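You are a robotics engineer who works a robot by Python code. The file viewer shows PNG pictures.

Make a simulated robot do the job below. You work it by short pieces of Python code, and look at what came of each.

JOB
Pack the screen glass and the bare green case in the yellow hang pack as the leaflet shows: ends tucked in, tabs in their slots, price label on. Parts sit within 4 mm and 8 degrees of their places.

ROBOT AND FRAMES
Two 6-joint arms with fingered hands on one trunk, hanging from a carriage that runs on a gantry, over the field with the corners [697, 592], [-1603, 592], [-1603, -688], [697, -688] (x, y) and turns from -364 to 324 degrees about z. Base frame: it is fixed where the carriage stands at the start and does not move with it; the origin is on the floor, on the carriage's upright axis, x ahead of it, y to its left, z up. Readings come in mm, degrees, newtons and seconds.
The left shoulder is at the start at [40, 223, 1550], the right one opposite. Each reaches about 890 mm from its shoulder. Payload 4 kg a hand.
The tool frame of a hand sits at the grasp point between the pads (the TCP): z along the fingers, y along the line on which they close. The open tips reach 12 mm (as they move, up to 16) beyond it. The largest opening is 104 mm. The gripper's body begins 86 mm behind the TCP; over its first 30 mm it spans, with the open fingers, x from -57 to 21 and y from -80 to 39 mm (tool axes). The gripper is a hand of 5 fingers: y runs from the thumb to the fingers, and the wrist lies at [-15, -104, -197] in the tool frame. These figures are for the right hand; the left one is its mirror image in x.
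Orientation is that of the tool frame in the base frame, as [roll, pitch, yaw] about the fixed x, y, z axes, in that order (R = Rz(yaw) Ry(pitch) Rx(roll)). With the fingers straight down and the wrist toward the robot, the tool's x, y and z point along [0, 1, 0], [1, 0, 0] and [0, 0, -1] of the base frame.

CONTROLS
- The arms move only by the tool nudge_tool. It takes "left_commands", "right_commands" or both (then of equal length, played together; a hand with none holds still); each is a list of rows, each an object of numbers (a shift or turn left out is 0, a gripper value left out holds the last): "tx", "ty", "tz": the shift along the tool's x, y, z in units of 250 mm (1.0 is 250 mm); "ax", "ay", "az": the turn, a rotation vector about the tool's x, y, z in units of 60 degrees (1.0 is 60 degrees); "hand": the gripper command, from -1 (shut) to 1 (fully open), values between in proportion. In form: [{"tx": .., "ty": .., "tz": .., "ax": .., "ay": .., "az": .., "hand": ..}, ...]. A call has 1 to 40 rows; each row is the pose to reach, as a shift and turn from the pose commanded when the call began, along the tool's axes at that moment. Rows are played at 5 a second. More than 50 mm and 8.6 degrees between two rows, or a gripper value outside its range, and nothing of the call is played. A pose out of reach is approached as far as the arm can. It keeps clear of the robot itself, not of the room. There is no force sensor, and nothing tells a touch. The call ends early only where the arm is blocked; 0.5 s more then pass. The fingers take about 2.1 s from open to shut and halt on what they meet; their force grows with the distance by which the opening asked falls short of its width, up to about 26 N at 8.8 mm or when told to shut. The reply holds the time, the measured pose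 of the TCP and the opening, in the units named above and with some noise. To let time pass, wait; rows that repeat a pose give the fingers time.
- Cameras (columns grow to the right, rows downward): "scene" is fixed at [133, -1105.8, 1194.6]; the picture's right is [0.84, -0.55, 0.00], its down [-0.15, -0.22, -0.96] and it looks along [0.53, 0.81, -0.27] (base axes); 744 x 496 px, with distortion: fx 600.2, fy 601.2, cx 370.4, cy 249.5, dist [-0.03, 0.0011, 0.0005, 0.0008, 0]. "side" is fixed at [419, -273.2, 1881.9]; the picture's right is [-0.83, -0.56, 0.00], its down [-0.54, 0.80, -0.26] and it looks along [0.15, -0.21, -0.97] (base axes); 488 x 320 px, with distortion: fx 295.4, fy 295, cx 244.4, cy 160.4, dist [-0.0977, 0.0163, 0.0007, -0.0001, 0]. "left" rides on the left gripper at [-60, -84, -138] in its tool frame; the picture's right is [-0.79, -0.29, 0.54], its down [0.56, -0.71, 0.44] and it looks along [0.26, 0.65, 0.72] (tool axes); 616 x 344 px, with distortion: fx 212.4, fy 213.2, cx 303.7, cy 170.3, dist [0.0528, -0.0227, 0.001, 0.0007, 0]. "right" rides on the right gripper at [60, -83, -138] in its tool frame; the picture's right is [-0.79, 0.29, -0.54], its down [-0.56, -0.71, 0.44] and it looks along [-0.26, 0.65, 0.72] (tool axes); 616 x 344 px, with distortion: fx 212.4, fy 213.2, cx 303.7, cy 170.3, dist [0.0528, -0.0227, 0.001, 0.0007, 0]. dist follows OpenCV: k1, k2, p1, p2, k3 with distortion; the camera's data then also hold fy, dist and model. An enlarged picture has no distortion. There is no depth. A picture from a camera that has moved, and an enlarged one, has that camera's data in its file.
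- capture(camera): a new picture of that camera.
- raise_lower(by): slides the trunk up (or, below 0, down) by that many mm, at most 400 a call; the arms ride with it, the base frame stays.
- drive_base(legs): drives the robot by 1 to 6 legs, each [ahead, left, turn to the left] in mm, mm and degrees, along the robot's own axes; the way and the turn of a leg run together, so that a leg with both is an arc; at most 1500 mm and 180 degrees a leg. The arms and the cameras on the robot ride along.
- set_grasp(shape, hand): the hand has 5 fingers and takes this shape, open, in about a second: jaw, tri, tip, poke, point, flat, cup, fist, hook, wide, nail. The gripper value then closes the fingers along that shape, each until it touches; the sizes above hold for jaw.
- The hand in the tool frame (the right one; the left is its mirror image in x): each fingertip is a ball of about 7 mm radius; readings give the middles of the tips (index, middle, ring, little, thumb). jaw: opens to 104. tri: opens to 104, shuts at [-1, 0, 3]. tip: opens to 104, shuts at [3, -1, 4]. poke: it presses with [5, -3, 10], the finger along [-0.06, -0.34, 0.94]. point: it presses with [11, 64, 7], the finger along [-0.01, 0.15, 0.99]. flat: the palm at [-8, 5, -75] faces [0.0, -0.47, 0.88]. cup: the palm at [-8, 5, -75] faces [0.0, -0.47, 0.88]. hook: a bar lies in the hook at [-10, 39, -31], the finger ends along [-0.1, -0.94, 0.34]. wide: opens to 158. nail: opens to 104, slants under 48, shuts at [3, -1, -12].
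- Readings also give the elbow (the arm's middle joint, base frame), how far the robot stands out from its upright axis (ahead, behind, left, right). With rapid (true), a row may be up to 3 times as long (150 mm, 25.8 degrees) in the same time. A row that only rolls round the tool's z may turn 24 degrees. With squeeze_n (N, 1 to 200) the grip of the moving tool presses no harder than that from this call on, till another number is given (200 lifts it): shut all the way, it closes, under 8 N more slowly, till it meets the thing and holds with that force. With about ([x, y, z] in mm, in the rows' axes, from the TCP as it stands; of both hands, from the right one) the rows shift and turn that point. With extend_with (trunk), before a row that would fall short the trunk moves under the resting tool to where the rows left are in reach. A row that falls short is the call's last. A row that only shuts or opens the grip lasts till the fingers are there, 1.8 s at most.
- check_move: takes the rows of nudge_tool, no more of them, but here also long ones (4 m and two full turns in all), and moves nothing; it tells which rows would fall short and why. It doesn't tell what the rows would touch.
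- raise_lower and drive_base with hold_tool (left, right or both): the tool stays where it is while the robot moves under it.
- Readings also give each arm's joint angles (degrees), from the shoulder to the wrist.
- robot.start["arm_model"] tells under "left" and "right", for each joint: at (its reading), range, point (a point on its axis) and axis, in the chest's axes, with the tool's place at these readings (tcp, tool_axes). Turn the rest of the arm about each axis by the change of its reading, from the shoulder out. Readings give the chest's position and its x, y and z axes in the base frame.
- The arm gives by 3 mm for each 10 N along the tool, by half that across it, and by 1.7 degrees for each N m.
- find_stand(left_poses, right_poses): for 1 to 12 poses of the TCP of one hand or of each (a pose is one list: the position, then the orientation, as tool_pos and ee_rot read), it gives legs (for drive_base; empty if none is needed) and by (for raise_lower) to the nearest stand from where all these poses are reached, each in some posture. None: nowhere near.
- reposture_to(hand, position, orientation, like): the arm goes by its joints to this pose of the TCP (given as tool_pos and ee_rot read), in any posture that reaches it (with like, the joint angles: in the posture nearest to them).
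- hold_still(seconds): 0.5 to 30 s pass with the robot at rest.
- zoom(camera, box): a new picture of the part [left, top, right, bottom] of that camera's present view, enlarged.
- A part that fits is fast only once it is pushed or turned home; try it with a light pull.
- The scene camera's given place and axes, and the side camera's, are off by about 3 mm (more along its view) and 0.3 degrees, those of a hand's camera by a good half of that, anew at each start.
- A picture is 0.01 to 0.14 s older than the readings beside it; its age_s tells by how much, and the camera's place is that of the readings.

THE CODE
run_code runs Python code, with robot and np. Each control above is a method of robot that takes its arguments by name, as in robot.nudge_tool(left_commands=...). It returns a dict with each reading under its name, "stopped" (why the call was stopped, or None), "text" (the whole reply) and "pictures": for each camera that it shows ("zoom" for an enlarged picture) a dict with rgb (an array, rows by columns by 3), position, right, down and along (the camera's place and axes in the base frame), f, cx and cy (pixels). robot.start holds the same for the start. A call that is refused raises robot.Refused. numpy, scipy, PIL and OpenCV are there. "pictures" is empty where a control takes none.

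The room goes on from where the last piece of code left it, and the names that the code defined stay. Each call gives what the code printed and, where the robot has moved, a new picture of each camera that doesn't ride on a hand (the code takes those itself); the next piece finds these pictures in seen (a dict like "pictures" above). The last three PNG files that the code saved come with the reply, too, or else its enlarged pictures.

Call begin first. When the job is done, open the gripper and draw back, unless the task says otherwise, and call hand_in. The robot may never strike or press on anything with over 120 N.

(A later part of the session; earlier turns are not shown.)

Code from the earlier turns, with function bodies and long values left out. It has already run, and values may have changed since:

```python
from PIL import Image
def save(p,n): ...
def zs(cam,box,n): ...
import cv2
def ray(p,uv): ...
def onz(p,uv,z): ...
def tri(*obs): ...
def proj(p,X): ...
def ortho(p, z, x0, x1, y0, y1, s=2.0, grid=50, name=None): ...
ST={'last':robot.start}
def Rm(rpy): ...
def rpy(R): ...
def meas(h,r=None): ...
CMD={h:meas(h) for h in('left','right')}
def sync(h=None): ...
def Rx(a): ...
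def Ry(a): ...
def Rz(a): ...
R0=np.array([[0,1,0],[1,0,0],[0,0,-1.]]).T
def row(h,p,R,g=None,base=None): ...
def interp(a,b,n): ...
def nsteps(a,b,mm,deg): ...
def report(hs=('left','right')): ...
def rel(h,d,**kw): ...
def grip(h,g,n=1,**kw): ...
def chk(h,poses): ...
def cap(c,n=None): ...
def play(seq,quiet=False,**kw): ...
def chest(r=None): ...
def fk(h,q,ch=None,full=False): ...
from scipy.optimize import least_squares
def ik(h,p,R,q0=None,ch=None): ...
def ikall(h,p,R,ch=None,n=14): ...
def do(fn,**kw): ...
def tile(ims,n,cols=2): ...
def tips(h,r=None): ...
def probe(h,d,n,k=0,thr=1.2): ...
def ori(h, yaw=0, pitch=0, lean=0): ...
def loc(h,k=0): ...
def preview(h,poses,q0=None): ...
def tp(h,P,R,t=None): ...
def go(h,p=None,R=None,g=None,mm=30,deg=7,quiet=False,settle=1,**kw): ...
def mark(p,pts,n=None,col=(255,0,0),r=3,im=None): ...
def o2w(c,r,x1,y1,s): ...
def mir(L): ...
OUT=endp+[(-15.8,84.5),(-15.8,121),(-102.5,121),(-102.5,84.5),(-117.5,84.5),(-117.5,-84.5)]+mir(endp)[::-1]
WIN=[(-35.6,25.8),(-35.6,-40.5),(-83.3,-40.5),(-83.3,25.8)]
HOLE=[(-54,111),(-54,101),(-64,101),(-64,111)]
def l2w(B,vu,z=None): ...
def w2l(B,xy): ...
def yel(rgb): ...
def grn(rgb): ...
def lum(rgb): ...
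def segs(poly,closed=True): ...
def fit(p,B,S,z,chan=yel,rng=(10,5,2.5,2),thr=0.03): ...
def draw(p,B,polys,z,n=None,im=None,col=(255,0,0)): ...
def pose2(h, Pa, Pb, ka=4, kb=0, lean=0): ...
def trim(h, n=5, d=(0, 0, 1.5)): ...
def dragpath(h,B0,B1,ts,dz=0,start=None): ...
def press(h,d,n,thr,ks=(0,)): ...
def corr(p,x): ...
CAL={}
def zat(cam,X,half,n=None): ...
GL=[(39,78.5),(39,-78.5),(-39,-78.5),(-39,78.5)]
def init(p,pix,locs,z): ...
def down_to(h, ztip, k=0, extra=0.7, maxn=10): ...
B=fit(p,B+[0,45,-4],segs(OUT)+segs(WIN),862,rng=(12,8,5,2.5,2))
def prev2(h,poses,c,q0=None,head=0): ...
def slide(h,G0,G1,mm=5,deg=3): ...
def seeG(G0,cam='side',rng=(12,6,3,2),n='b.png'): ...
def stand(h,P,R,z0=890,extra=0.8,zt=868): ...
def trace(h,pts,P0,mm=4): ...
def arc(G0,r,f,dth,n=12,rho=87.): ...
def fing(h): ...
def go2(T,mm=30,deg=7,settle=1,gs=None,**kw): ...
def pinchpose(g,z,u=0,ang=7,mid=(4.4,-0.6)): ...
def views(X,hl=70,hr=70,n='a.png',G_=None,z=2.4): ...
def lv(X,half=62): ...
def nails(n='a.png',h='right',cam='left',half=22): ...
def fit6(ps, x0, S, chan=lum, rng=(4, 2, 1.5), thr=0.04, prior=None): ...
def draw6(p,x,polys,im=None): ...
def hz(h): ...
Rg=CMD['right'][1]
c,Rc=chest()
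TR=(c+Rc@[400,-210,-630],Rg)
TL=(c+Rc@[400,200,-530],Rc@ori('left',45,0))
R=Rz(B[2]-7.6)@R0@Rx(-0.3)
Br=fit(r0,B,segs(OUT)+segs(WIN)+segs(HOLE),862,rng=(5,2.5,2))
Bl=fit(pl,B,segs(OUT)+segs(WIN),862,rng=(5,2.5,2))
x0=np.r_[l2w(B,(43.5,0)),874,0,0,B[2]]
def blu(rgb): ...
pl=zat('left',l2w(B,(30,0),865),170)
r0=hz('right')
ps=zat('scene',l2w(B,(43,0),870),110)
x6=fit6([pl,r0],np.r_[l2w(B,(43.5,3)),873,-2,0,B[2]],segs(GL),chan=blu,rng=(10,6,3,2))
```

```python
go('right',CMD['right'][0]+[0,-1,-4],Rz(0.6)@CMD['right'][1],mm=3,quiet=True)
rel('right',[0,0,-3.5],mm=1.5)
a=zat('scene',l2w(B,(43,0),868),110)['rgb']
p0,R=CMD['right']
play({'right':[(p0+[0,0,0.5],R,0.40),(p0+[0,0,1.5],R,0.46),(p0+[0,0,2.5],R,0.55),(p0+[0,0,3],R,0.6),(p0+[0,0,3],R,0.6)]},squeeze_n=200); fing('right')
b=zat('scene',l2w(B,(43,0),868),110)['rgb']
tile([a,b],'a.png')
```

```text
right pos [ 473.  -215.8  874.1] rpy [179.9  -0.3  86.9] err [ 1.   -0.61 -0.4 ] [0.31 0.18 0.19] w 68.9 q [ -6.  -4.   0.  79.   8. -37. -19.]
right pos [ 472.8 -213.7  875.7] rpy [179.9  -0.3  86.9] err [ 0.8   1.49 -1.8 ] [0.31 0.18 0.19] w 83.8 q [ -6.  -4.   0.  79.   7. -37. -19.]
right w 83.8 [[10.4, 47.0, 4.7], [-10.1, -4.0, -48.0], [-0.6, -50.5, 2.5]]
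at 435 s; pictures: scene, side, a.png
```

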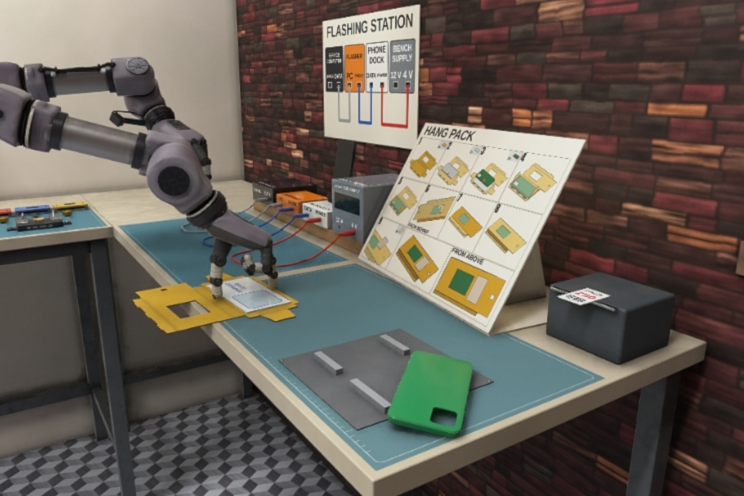

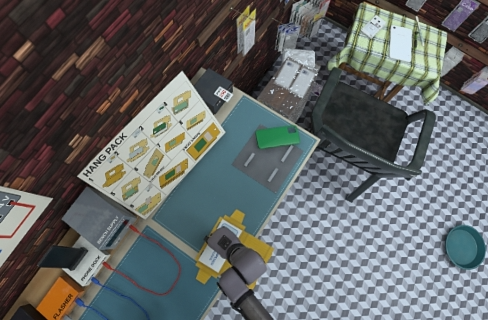

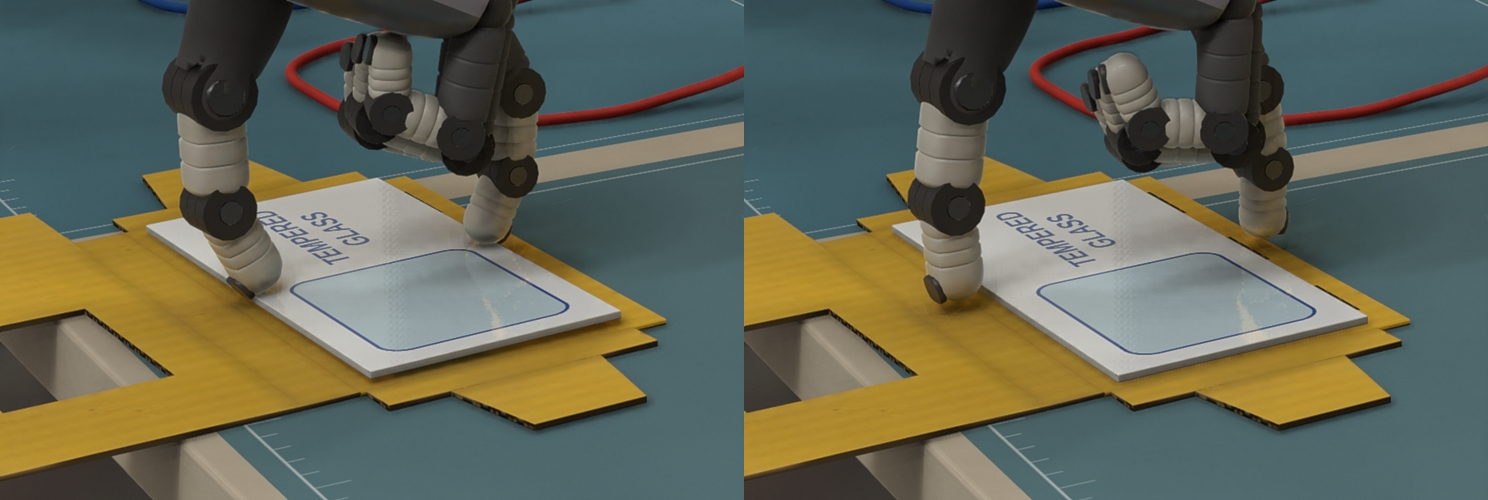

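```python
rel('right',[0,0,40],mm=10,quiet=True)
go('right',[480,-330,1000],ori('right',10,0))
def both(cam,half=165):
    p=zat(cam,l2w(B,(25,0),863),half)
    b=fit(p,B,segs(OUT)+segs(WIN),862,rng=(4,2.5,2)); g=fit(p,np.r_[l2w(B,(43.5,0)),B[2]],segs(GL),864.4,chan=blu,rng=(5,2.5,2))
    print(cam,'glass in blank',w2l(b,g),g[2]-b[2]); return p,b,g
pr,br,gr=both('right'); pl,bl,gl=both('left'); ps,bs,gs=both('side')
def orthoL(p,B,z,v0,v1,u0,u1,s=4,name=None,grid=10):
    vs=np.arange(v1,v0,-1/s); us=np.arange(u1,u0,-1/s); Vv,Uu=np.meshgrid(vs,us,indexing='ij')
    uv=proj(p,l2w(B,np.stack([Vv.ravel(),Uu.ravel()],1),z)).astype(np.float32)
    im=cv2.remap(p['rgb'],uv[:,0].reshape(Vv.shape),uv[:,1].reshape(Vv.shape),cv2.INTER_CUBIC)
    if grid:
        for v in np.arange(np.ceil(v0/grid)*grid,v1,grid):
            r=int(round((v1-v)*s)); cv2.line(im,(0,r),(8,r),(255,0,255),1); cv2.putText(im,str(int(v)),(10,r+4),0,0.35,(255,0,255),1)
        for u in np.arange(np.ceil(u0/grid)*grid,u1,grid):
            c=int(round((u1-u)*s)); cv2.line(im,(c,0),(c,8),(255,0,255),1); cv2.putText(im,str(int(u)),(c-10,20),0,0.35,(255,0,255),1)
    if name: Image.fromarray(im).save(name)
    return im
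tile([orthoL(pr,br,862.5,-30,110,-145,145),orthoL(ps,bs,862.5,-30,110,-145,145)],'a.png',cols=1)
```

```text
right pos [ 480.  -329.6  999. ] rpy [-180.    -0.1   99.9] err [ 0.   0.4 -1. ] [ 0.1   0.02 -0.1 ] w 83.8 q [ -3.  18.   0.  98.  33. -61. -26.]
fit [ 429.63 -212.52    4.12] n 222 of 456 med 0.2
fit [ 474.39 -209.29    4.  ] n 182 of 182 med 0.2
right glass in blank [44.87  0.01] -0.11598072184904673
fit [ 427.83 -210.23    3.94] n 306 of 456 med 0.36
fit [ 472.71 -208.37    3.94] n 182 of 182 med 0.04
left glass in blank [44.9  -1.22] -0.00113380413908315
fit [ 428.67 -213.59    4.06] n 261 of 456 med 0.33
fit [ 473.43 -209.89    3.96] n 182 of 182 med 0.2
side glass in blank [44.91  0.53] -0.09768204409257786
at 438 s; pictures: scene, side, a.png
```

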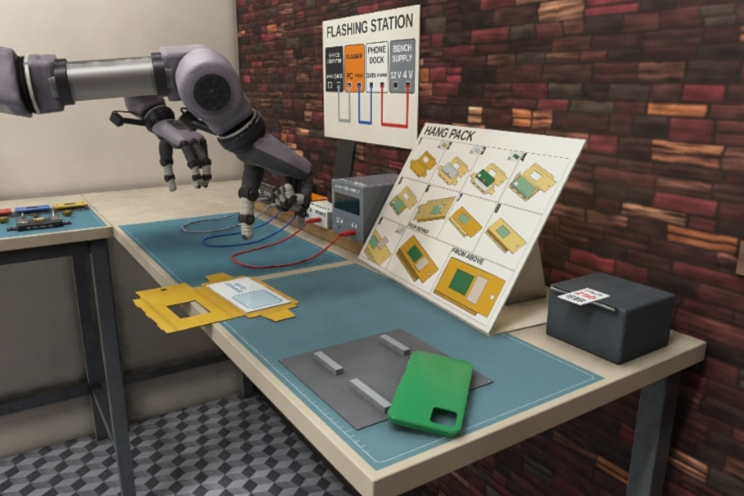

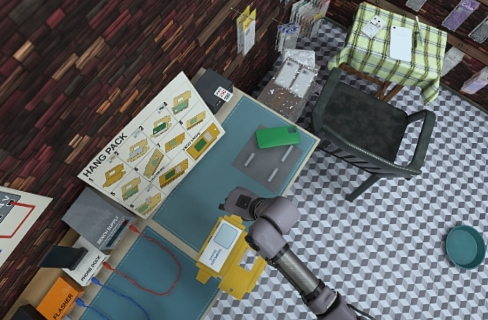

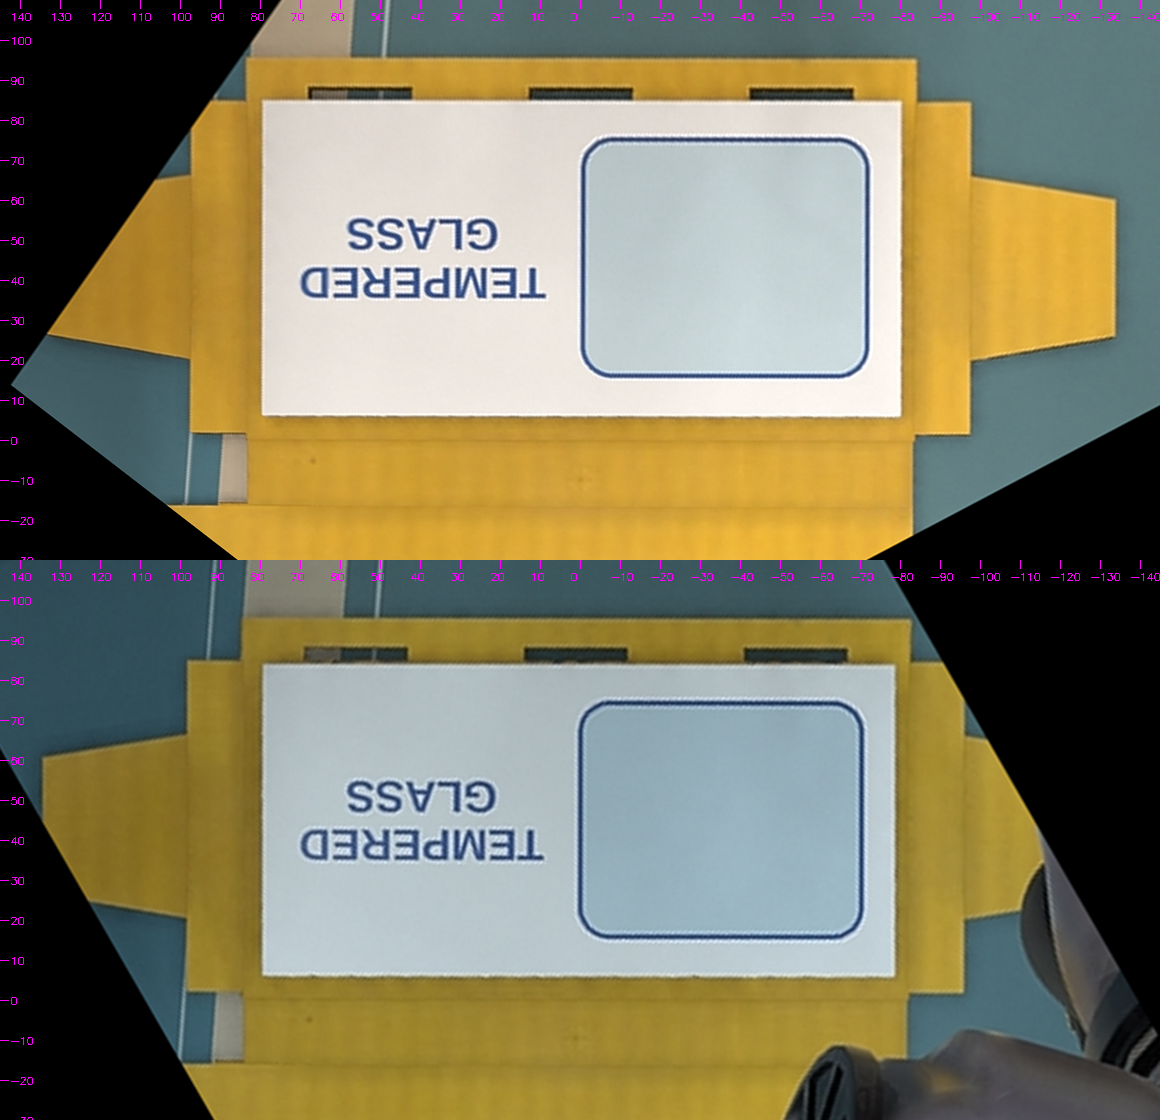

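```python
B=(br+bl+bs)/3
c,Rc=chest()
go2({'right':(c+Rc@[380,-260,-480],Rc@ori('right',10,10)),'left':(c+Rc@[380,240,-480],Rc@ori('left',25,0))},quiet=True)
do('drive_base',legs=[[0,0,15.6]])
x,y,hd=ST['last']['robot x, y, heading']
do('drive_base',legs=[[110-x,-380-y,0]])
report()
cap('left','a.png');cap('right','b.png')
```

```text
base [128.1, 106.5, 0.2] chest [130.6, 103.8, 1547.7]
base [115.0, -373.3, 0.5] chest [116.5, -376.1, 1547.9]
left pos [ 495.4 -134.  1069.1] rpy [180.    0.   65.6] err [0. 0. 0.] [0. 0. 0.] w 74.5 q [-14.   4.   0. 124.  18. -75. -22.]
right pos [ 499.7 -632.5 1066.1] rpy [170.2   0.  100.7] err [0. 0. 0.] [0. 0. 0.] w 83.8 q [-22.   4.   0. 124.  11. -55.  -9.]
at 444 s; pictures: scene, side, a.png, b.png
```

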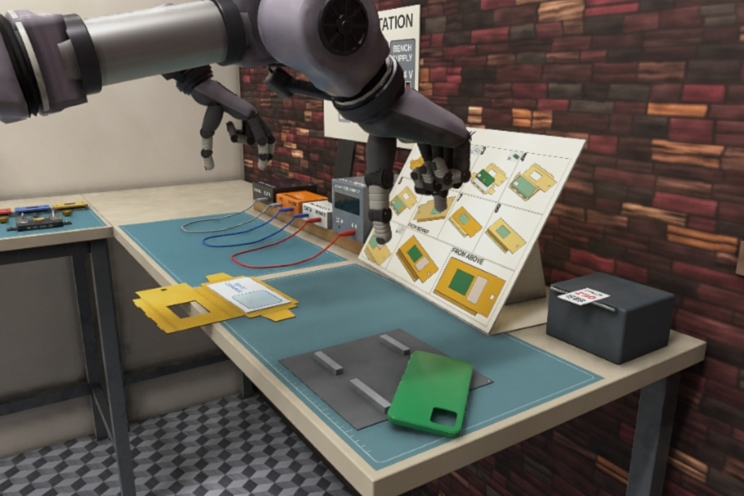

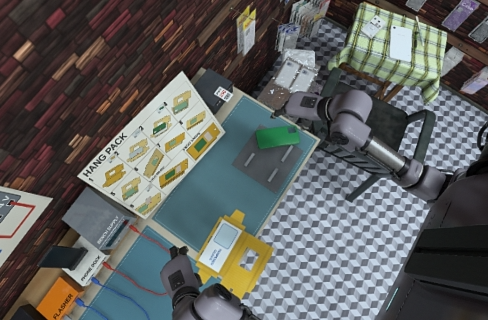

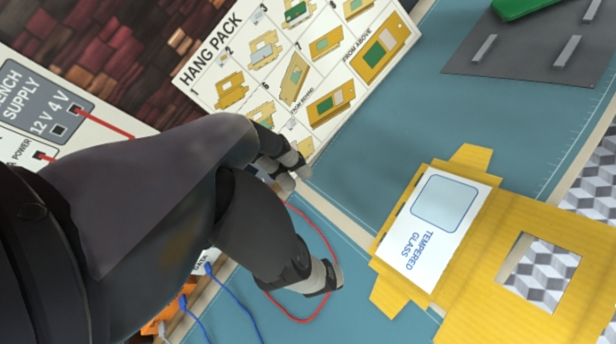

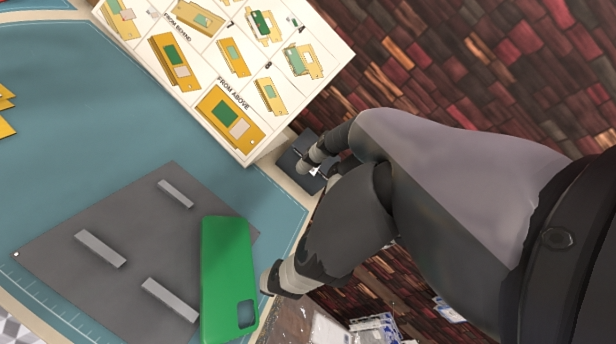

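```python
pl=cap('left');pr=cap('right');ps=corr(robot.start['pictures']['scene'],CAL['scene'])
br_,e=tri((ps,(489,334)),(pr,(246,167)),(pl,(422,34)));print(br_,e)
tr_,e=tri((ps,(586,140)),(pr,(355,54)));print(tr_,e)
tl_,e=tri((ps,(423,122)),(pl,(171,82)));print(tl_,e)
ex=tr_-tl_; Wd=np.linalg.norm(ex); ex/=Wd; ey=br_-tr_; Hd=np.linalg.norm(ey); ey-=ex*(ey@ex); ey/=np.linalg.norm(ey); print(Wd,Hd,ex,ey)
def rect(cam,a0,a1,b0,b1,s):
    c=tl_+ex*(a0+a1)/2+ey*(b0+b1)/2
    p=zat(cam,c,max(a1-a0,b1-b0)*0.85)
    A,Bb=np.meshgrid(np.arange(a0,a1,1/s),np.arange(b0,b1,1/s))
    uv=proj(p,tl_+A.reshape(-1,1)*ex+Bb.reshape(-1,1)*ey).astype(np.float32)
    return cv2.remap(p['rgb'],uv[:,0].reshape(A.shape),uv[:,1].reshape(A.shape),cv2.INTER_CUBIC)
Image.fromarray(rect('right',Wd*0.6,Wd,Hd*0.66,Hd,6)).save('a.png')
Image.fromarray(rect('scene',Wd*0.6,Wd,Hd*0.66,Hd,6)).save('b.png')
Image.fromarray(rect('right',Wd*0.5,Wd,Hd*0.1,Hd*0.42,5)).save('c.png')
```

```text
[ 691.   -551.15  865.9 ] [1.2, 1.9, 1.1]
[ 842.27 -565.18 1124.62] [0.1, 0.1]
[ 878.79 -149.27 1126.5 ] [0.1, 0.1]
417.5136936930612 300.02826604000774 [-0.09 -1.   -0.  ] [-0.5   0.05 -0.86]
at 444 s; pictures: a.png, b.png, c.png
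```

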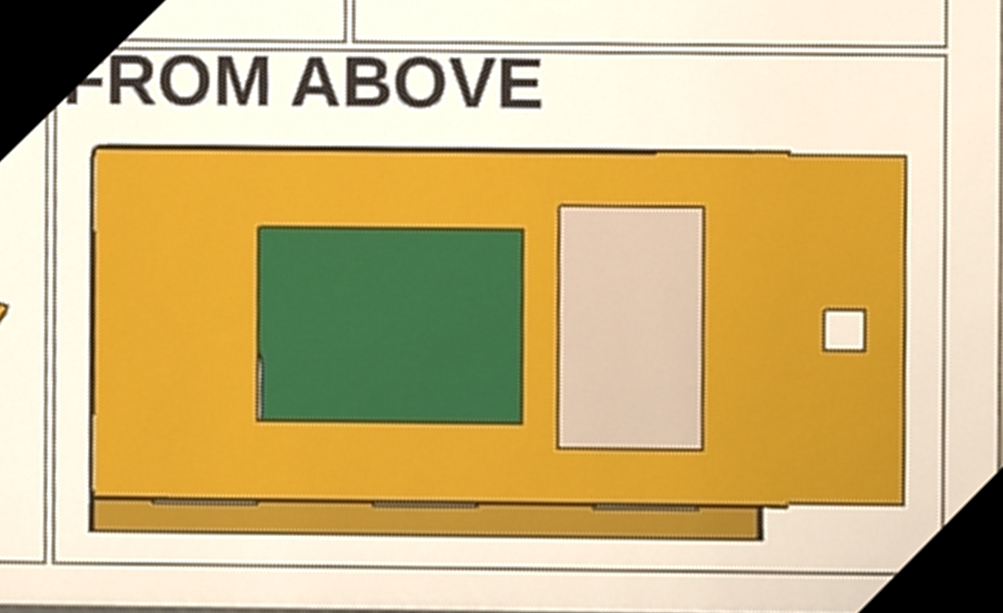

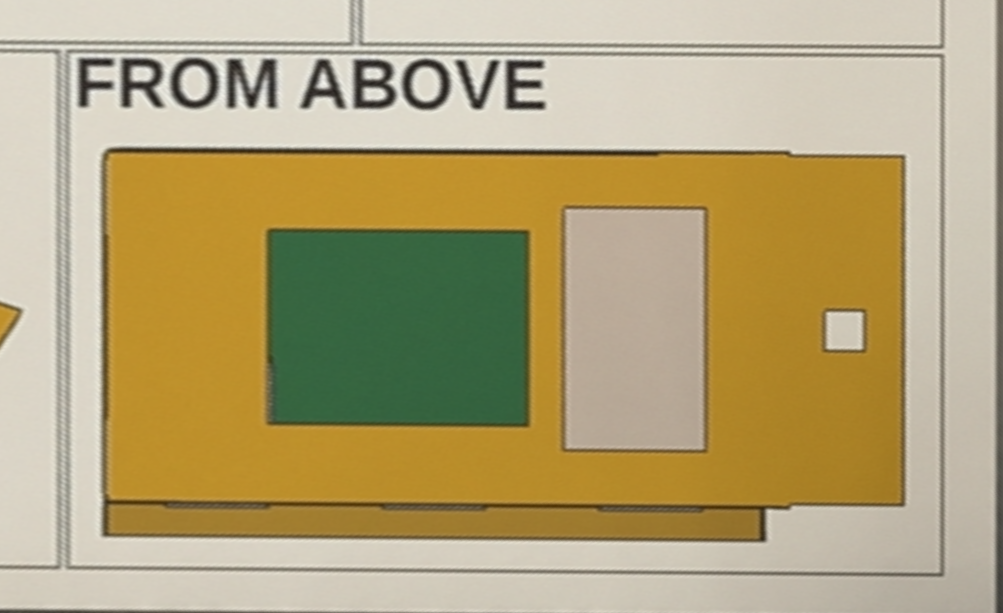

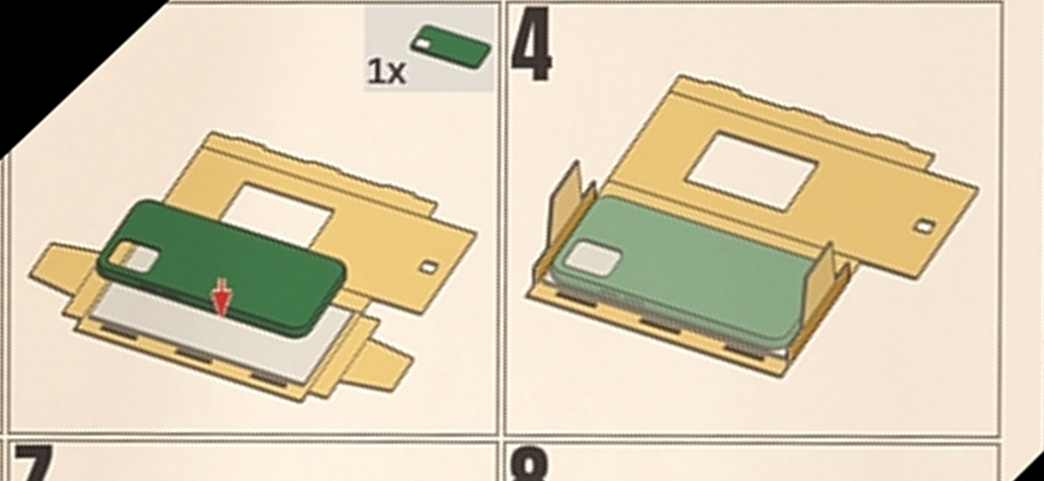

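```python
Xc=np.array([528,-645,872.])
go('right',[450,-690,1040],ori('right',0,0))
pr=zat('right',Xc,150,'a.png'); ps=zat('scene',Xc,90,'b.png'); pd=zat('side',Xc,140,'c.png')
```

```text
right pos [ 451.2 -692.  1042.8] rpy [179.9  -0.1  89.7] err [ 1.2 -2.   2.8] [ 0.1 -0.1 -0.3] w 83.8 q [-28.  14.   0. 123.   6. -58.  10.]
at 446 s; pictures: scene, side, a.png, b.png, c.png
```

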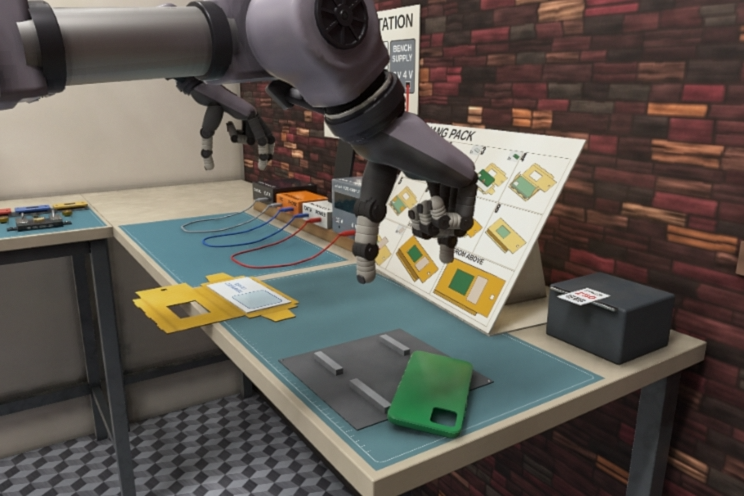

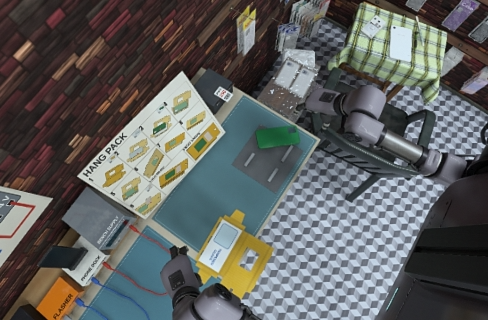

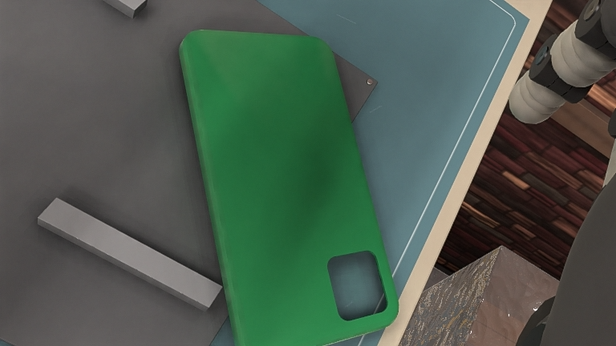

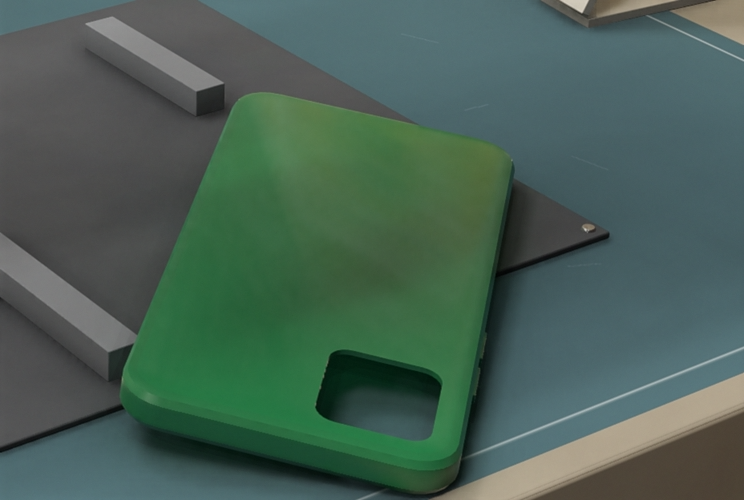

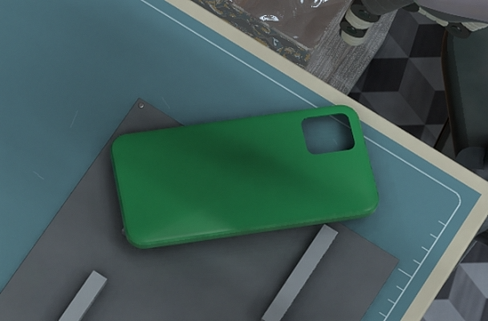

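```python
go('right',[440,-720,1040],ori('right',0,0),quiet=True)
def casepts(L,W,H,r=10,bv=2.0):
    P=[]
    for z,ins in ((0,0.8),(1,0),(H-bv,0),(H,bv)):
        for sx,sy,a0 in ((1,1,0),(-1,1,90),(-1,-1,180),(1,-1,270)):
            for a in np.radians(np.linspace(a0,a0+90,7)):
                P.append([sx*(W/2-r)+(r-ins)*np.cos(a),sy*(L/2-r)+(r-ins)*np.sin(a),z-H/2])
    return np.array(P)
def gmask(p):
    h=cv2.cvtColor(p['rgb'],cv2.COLOR_RGB2HSV); m=((h[...,0]>38)&(h[...,0]<82)&(h[...,1]>70)&(h[...,2]>20)).astype(np.uint8)
    m=cv2.morphologyEx(m,cv2.MORPH_OPEN,np.ones((3,3),np.uint8))
    n,lab,st,_=cv2.connectedComponentsWithStats(m); return lab==(1+st[1:,4].argmax())
DIRS=np.array([[np.cos(a),np.sin(a)] for a in np.radians(np.arange(0,360,4))])
def fitcase(ps,x0,dims=None):
    obs=[]
    for p in ps:
        m=gmask(p); yy,xx=np.nonzero(m); P=np.c_[xx,yy]; S=P@DIRS.T; k=S.argmax(0); H_,W_=m.shape
        ok=(P[k,0]>1)&(P[k,1]>1)&(P[k,0]<W_-2)&(P[k,1]<H_-2)
        sc=((np.array(x0[:3])-p['position'])@p['along'])/p['f']; obs.append((p,S.max(0)+0.4,ok,sc))
    def f(x):
        Q=casepts(*(dims or x[6:]))@Rm(x[3:6]).T+x[:3]
        return np.concatenate([(((proj(p,Q)@DIRS.T).max(0)-s)*sc)[ok] for p,s,ok,sc in obs])
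    s=least_squares(f,np.array(x0,float),loss='soft_l1',f_scale=0.5); print('case',s.x,'med',np.median(np.abs(s.fun)).round(2)); return s.x
def drawcase(p,x,dims):
    Q=casepts(*dims)@Rm(x[3:6]).T+x[:3]; im=np.ascontiguousarray(p['rgb'].copy())
    for k in (0,3): cv2.polylines(im,[(proj(p,Q[k*28:k*28+28])*16).astype(np.int32)],True,(255,0,0),1,cv2.LINE_AA,4)
    return im
pr=zat('right',Xc,200); ps=zat('scene',Xc,105); pd=zat('side',Xc,140)
xc=fitcase([pr,ps,pd],[528,-645,872,4,0,-48,158,76,11])
tile([drawcase(p,xc,xc[6:]) for p in (pr,ps,pd)],'a.png')
Q=casepts(*xc[6:])@Rm(xc[3:6]).T+xc[:3]; print(Q[[3,10,17,24]])
```

```text
case [ 521.12 -640.95  871.12    1.34    6.25  -47.02  154.83   74.99   10.21] med 0.61
[[ 598.07 -614.95  864.07]
 [ 551.99 -565.5   871.47]
 [ 443.59 -665.98  868.02]
 [ 489.67 -715.43  860.62]]
at 447 s; pictures: scene, side, a.png
```

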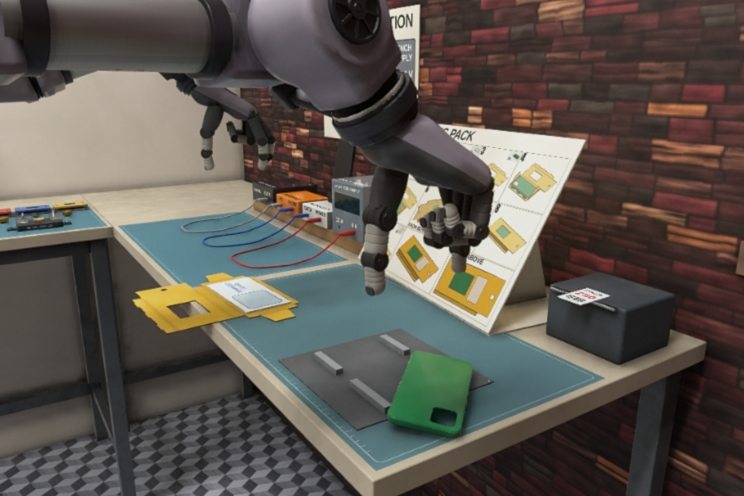

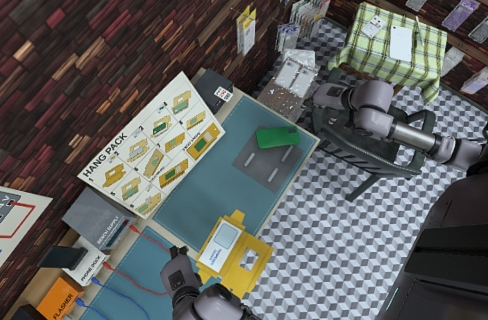

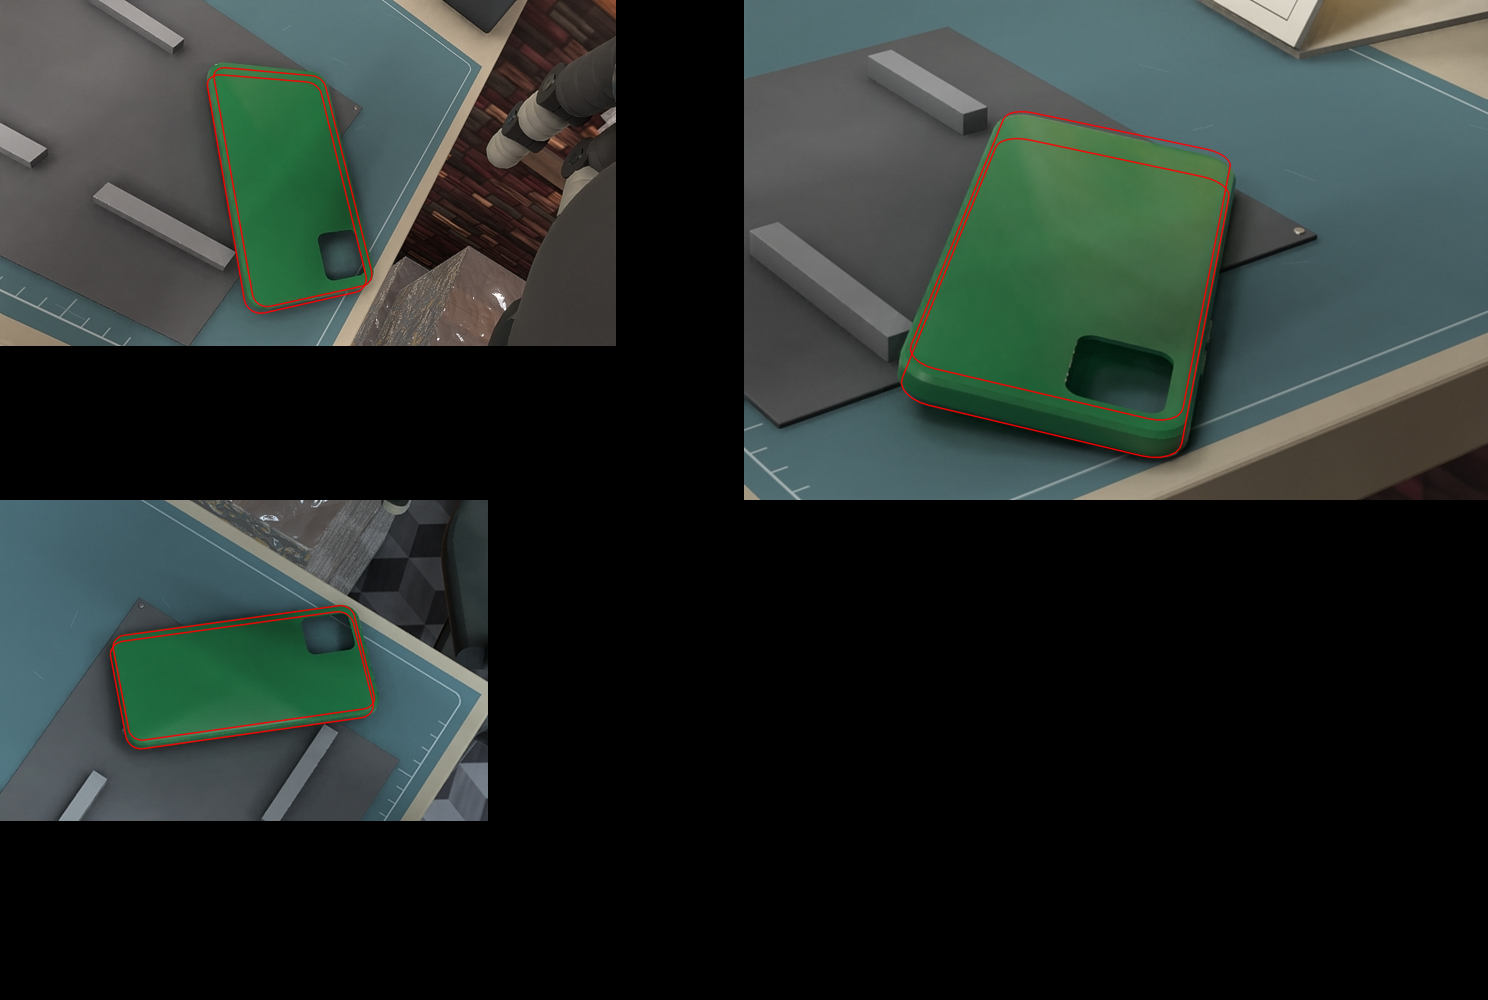

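```python
CD=(155.5,75.5,10.5)
Rcase=Rm(xc[3:6]); Rg=Rcase@R0
def casegrasp(x,up=0):
    R=Rm(x[3:6]); return (x[:3]+R@np.array([0,0,1.6+3.7])+[0,0,up],R@R0)
for c,hd in (((120,-640,1480),-15),((100,-620,1480),-20),((110,-670,1480),0)):
    prev2('left',[casegrasp(xc,60),casegrasp(xc)],c,head=hd)
c,Rc=chest()
go2({'right':(c+Rc@[350,-260,-420],Rc@ori('right',5,10)),'left':(c+Rc@[400,230,-480],Rc@ori('left',30,0))},quiet=True)
do('raise_lower',by=-60)
x,y,hd=ST['last']['robot x, y, heading']
do('drive_base',legs=[[100-x,-620-y,0],[0,0,-17-hd]])
print(ST['last']['right_elbow'],ST['last']['right_tool_pos'])
do('set_grasp',shape='tri',hand='left'); grip('left',0.8,quiet=True); fing('left')
```

```text
(120, -640, 1480) -15 err 9.5 [[-9, -23, 105, -3, -71, -41], [-9, -21, 94, -3, -59, -40]]
(100, -620, 1480) -20 err 0.0 [[-7, -22, 104, -6, -69, -35], [-7, -18, 93, -3, -58, -33]]
(110, -670, 1480) 0 err 36.9 [[0, -23, 94, 6, -76, -52], [0, -23, 83, 3, -63, -53]]
base [115.0, -373.7, 0.5] chest [116.4, -375.8, 1487.4]
base [101.1, -622.0, -16.9] chest [102.3, -620.7, 1488.7]
[-46.3, -817.1, 1168.0] [364.0, -972.0, 1068.0]
left w 93.0 [[-10.2, 52.8, 4.6], [9.5, 56.3, 3.5], [0.3, -53.3, 3.8]]
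at 454 s; pictures: scene, side
```

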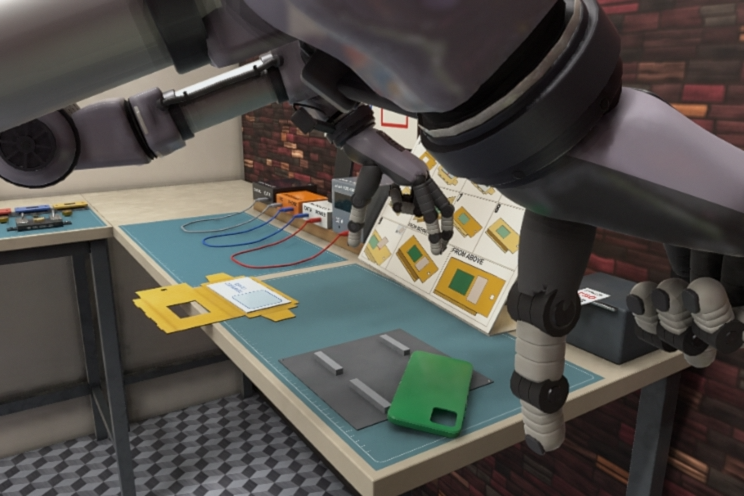

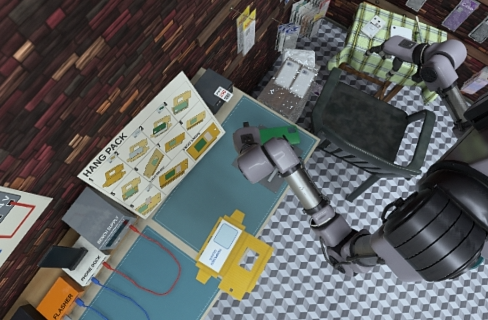

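```python
for c,hd in (((90,-260,1480),0),((110,-250,1480),-15),((130,-230,1480),-20),((100,-290,1480),-10)):
    prev2('right',[casegrasp(xc,80),casegrasp(xc)],c,head=hd,q0=[0,0,0,100,-20,-60,20])
prev2('right',[(l2w(B,(43.5,0),930),Rz(4)@R0),(l2w(B,(43.5,0),875),Rz(4)@R0)],(90,40,1480),head=-10)
```

```text
(90, -260, 1480) 0 err 0.0 [[-3, 9, 99, -13, -74, 51], [-2, 8, 83, -17, -60, 55]]
(110, -250, 1480) -15 err 0.0 [[7, -6, 89, -22, -70, 35], [7, -5, 73, -24, -55, 41]]
(130, -230, 1480) -20 err 0.0 [[8, -8, 88, -21, -68, 30], [9, -6, 72, -23, -54, 36]]
(100, -290, 1480) -10 err 0.0 [[3, -7, 93, -25, -71, 39], [4, -5, 77, -27, -57, 47]]
(90, 40, 1480) -10 err 0.0 [[-10, -13, 105, -1, -60, -20], [-9, -11, 94, 1, -50, -19]]
at 454 s; pictures: none, as the robot has not moved
```

```python
def drive_to(X,Y,H=None,first='move'):
    x,y,hd=ST['last']['robot x, y, heading']; c,Rc=chest(); hd=np.degrees(np.arctan2(Rc[1,0],Rc[0,0]))
    legs=[]
    if H is not None and first=='turn' and abs(H-hd)>0.7: legs.append([0,0,float(H-hd)]); hd=H
    d=Rz(-hd)@np.array([X-c[0],Y-c[1],0])
    if np.linalg.norm(d)>3: legs.append([float(d[0]),float(d[1]),0])
    if H is not None and abs(H-hd)>0.7: legs.append([0,0,float(H-hd)])
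    if legs: do('drive_base',legs=legs)
go('left',CMD['left'][0]+[-50,10,30],quiet=True)
drive_to(90,-260,0,first='turn')
do('set_grasp',shape='tri',hand='right'); grip('right',0.8,quiet=True)
go('right',[450,-600,1020],ori('right',-10,0),quiet=True)
if preview('right',[casegrasp(xc,80),casegrasp(xc)]):
    go('right',*casegrasp(xc,80)); go('right',*casegrasp(xc,22),mm=12)
    trim('right',4,(0,0,4))
    t=tips('right')[[0,1,4]]; print(t,(t-xc[:3])@Rm(xc[3:6]))
    pr=zat('right',Xc,130); ps=zat('scene',Xc+[0,0,10],105); pl=zat('left',Xc,130)
    tile([drawcase(p,xc,CD) for p in (pr,pl,ps)],'a.png')
```

```text
base [92.3, -256.8, -0.2] chest [91.7, -256.7, 1488.0]
  -> [ -3.  10.   0.  97. -13. -73.  51.] err 0.0 minq2 10
  -> [ -2.   8.   0.  81. -17. -58.  55.] err 0.0 minq2 8
right pos [ 520.6 -642.6  955.9] rpy [-174.    -1.2   42.7] err [-0.83 -1.14 -0.49] [-0.28 -0.07 -0.13] w 94.7 q [ -4.  10.   0.  98. -13. -73.  52.]
right pos [ 520.6 -643.3  899. ] rpy [-174.    -1.2   42.8] err [-0.83 -1.84  0.61] [-0.28 -0.07 -0.03] w 94.7 q [ -3.   8.   0.  86. -16. -62.  54.]
trim right [-0.63 -0.87  0.06] sd [0.83 0.38 0.49] [-0.29 -0.05 -0.03]
[[ 564.46 -674.39  889.27]
 [ 549.47 -687.89  888.07]
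 [ 483.11 -601.47  900.69]] [[ 51.71   9.47  23.7 ]
 [ 51.5  -10.73  22.95]
 [-57.69  -0.34  23.45]]
Traceback (most recent call last):
  File "code88", line 18, in <module>
    pr=zat('right',Xc,130); ps=zat('scene',Xc+[0,0,10],105); pl=zat('left',Xc,130)
                                                                ~~~^^^^^^^^^^^^^^^
  File "code35", line 23, in zat
    q=_zat(cam,X,half,n); return corr(q,CAL[cam]) if cam in CAL else q
  File "code11", line 8, in zat
    q=robot.zoom(camera=cam,box=[int(round(b)) for b in box])['pictures']['zoom']
      ~~~~~~~~~~^^^^^^^^^^^^^^^^^^^^^^^^^^^^^^^^^^^^^^^^^^^^^
Refused: -21 is not a number from 0 to 344
at 467 s; pictures: scene, side, 666_zoom.png, 668_zoom.png
```

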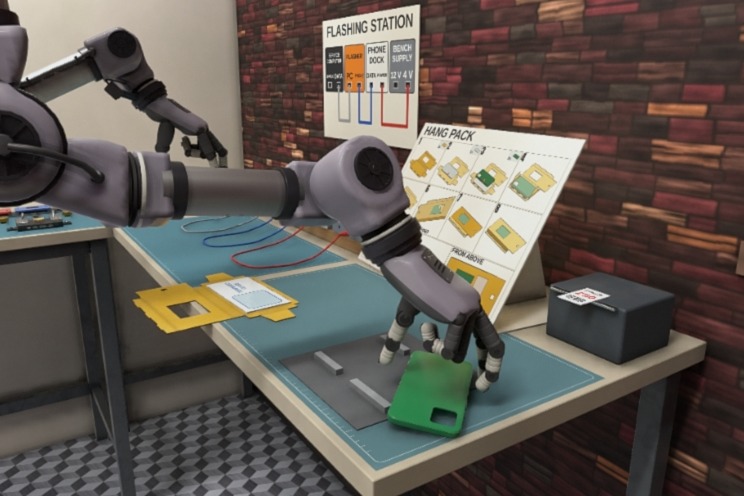

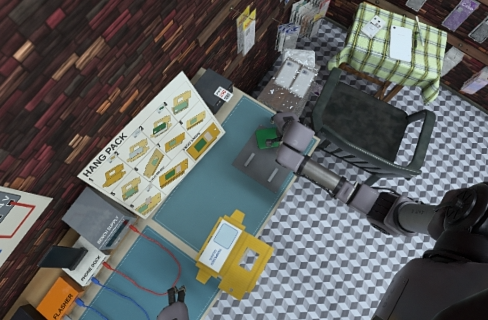

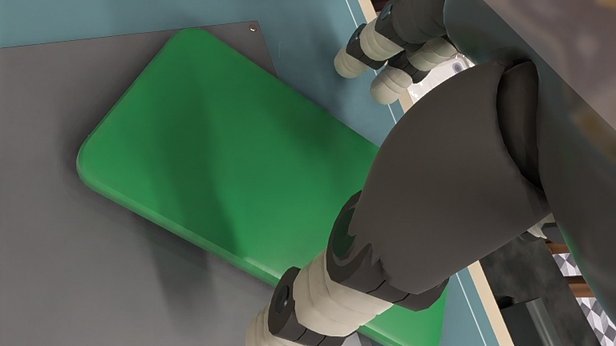

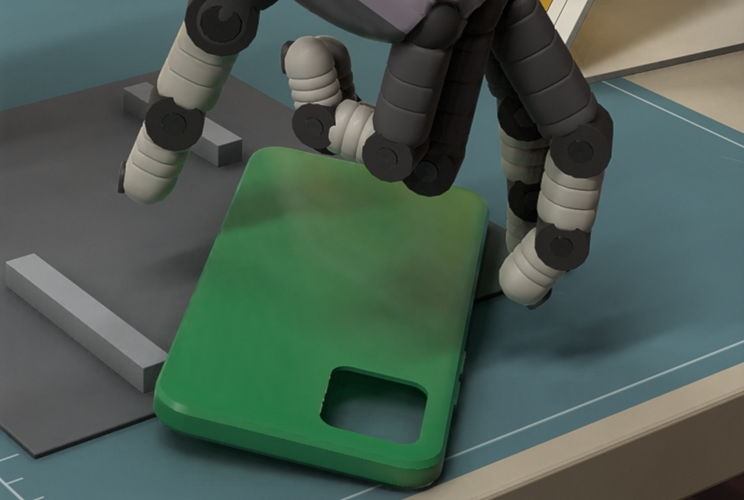

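```python
p0,R=CMD['right']
go('right',p0+Rcase@[2.5,0,-14],R@Rx(-1.0),mm=6,quiet=True)
press('right',[0,0,-1.2],8,1.0,ks=(1,))
t=tips('right')[[0,1,4]]; print((t-xc[:3])@Rcase)
a=zat('scene',Xc+[-7,0,5],80)['rgb']
rel('right',[0,0,0.5],quiet=True)
grip('right',0.56,quiet=True,squeeze_n=8); fing('right')
grip('right',0.3,n=3,quiet=True); fing('right')
b=zat('scene',Xc+[-7,0,5],80)['rgb']
tile([a,b],'a.png')
```

```text
0 cmd [ 521.7  -642.8   883.06] err [-0.2  -0.2   0.04] tipz [873.6] lag [-0.27]
1 cmd [ 521.7  -642.8   881.86] err [ 0.5  -0.3   0.34] tipz [872.61] lag [-0.06]
2 cmd [ 521.7  -642.8   880.66] err [0.1  0.6  0.24] tipz [871.31] lag [-0.16]
3 cmd [ 521.7  -642.8   879.46] err [ 0.1   0.9  -0.26] tipz [869.61] lag [-0.66]
4 cmd [ 521.7  -642.8   878.26] err [3.   0.8  0.54] tipz [869.4] lag [0.33]
5 cmd [ 521.7  -642.8   877.06] err [ 1.2   0.   -0.96] tipz [867.13] lag [-0.74]
6 cmd [ 521.7  -642.8   875.86] err [ 1.4  -0.3  -0.16] tipz [866.99] lag [0.32]
7 cmd [ 521.7  -642.8   874.66] err [1.5  0.1  1.14] tipz [867.93] lag [2.46]
[[ 56.34  10.11   2.61]
 [ 56.81  -9.69   3.23]
 [-53.05   0.27   0.43]]
right w 80.7 [[9.6, 48.5, 4.5], [-9.8, 47.5, 4.5], [0.1, -49.3, 2.9]]
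right w 73.5 [[9.0, 43.1, 4.2], [-10.4, 42.5, 3.4], [0.3, -43.3, 3.9]]
at 476 s; pictures: scene, side, a.png
```

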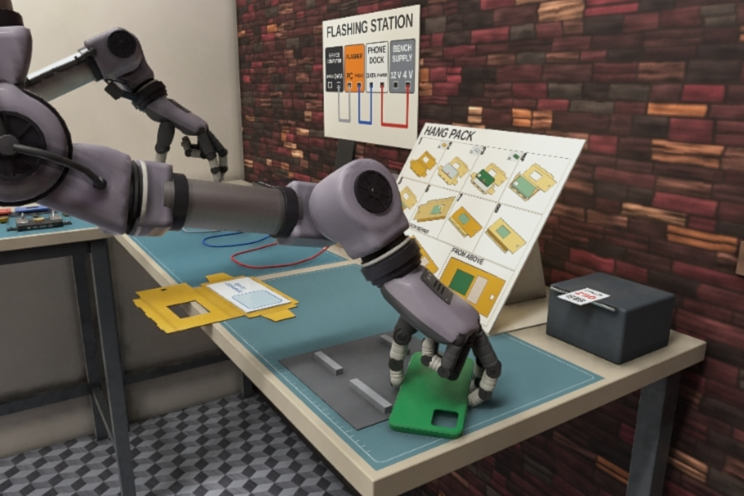

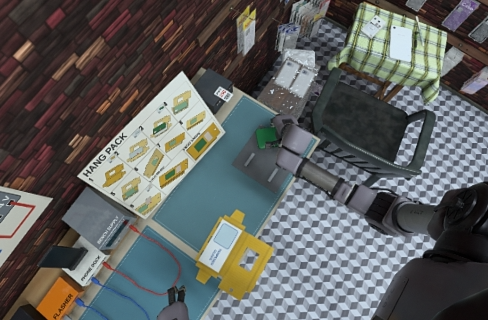

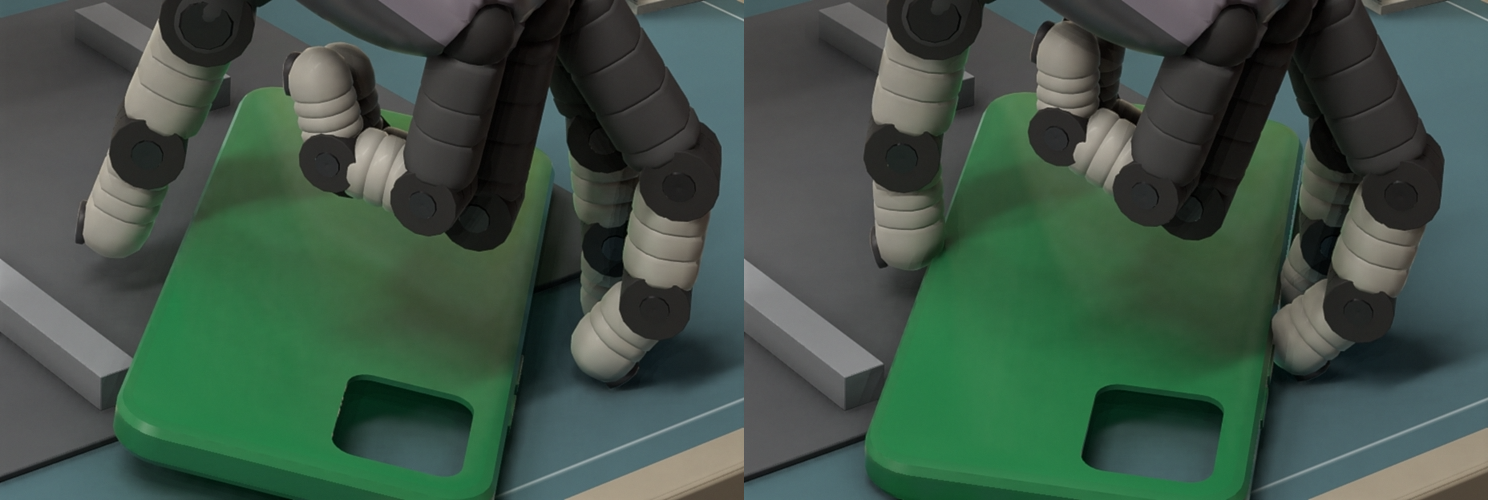

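```python
rel('right',[0,0,13],mm=3); fing('right')
ps=zat('scene',Xc+[-7,0,15],105); pr=hz('right'); pd=zat('side',Xc,140)
x2=fitcase([pr,ps],np.r_[xc[:3]+[0,0,11],0,2,-47],dims=CD)
tile([drawcase(p,x2,CD) for p in (ps,pr)],'a.png')
print((tips('right')[[0,1,4]]-x2[:3])@Rm(x2[3:6]))
```

```text
right pos [ 521.4 -642.7  888.1] rpy [-174.6   -1.3   42.8] err [-0.3   0.1  -0.06] [0.38 0.18 0.01] w 67.2 q [ -3.   8.   0.  83. -17. -59.  55.]
right w 67.2 [[9.0, 39.6, 3.8], [-10.1, 41.9, 3.8], [0.1, -41.0, 3.5]]
case [ 519.05 -642.2   850.5    16.11    3.52  -26.11] med 3.68
[[ 40.14   4.38  32.9 ]
 [ 35.46 -13.78  37.17]
 [-38.29  24.78  30.  ]]
at 478 s; pictures: scene, side, a.png
```

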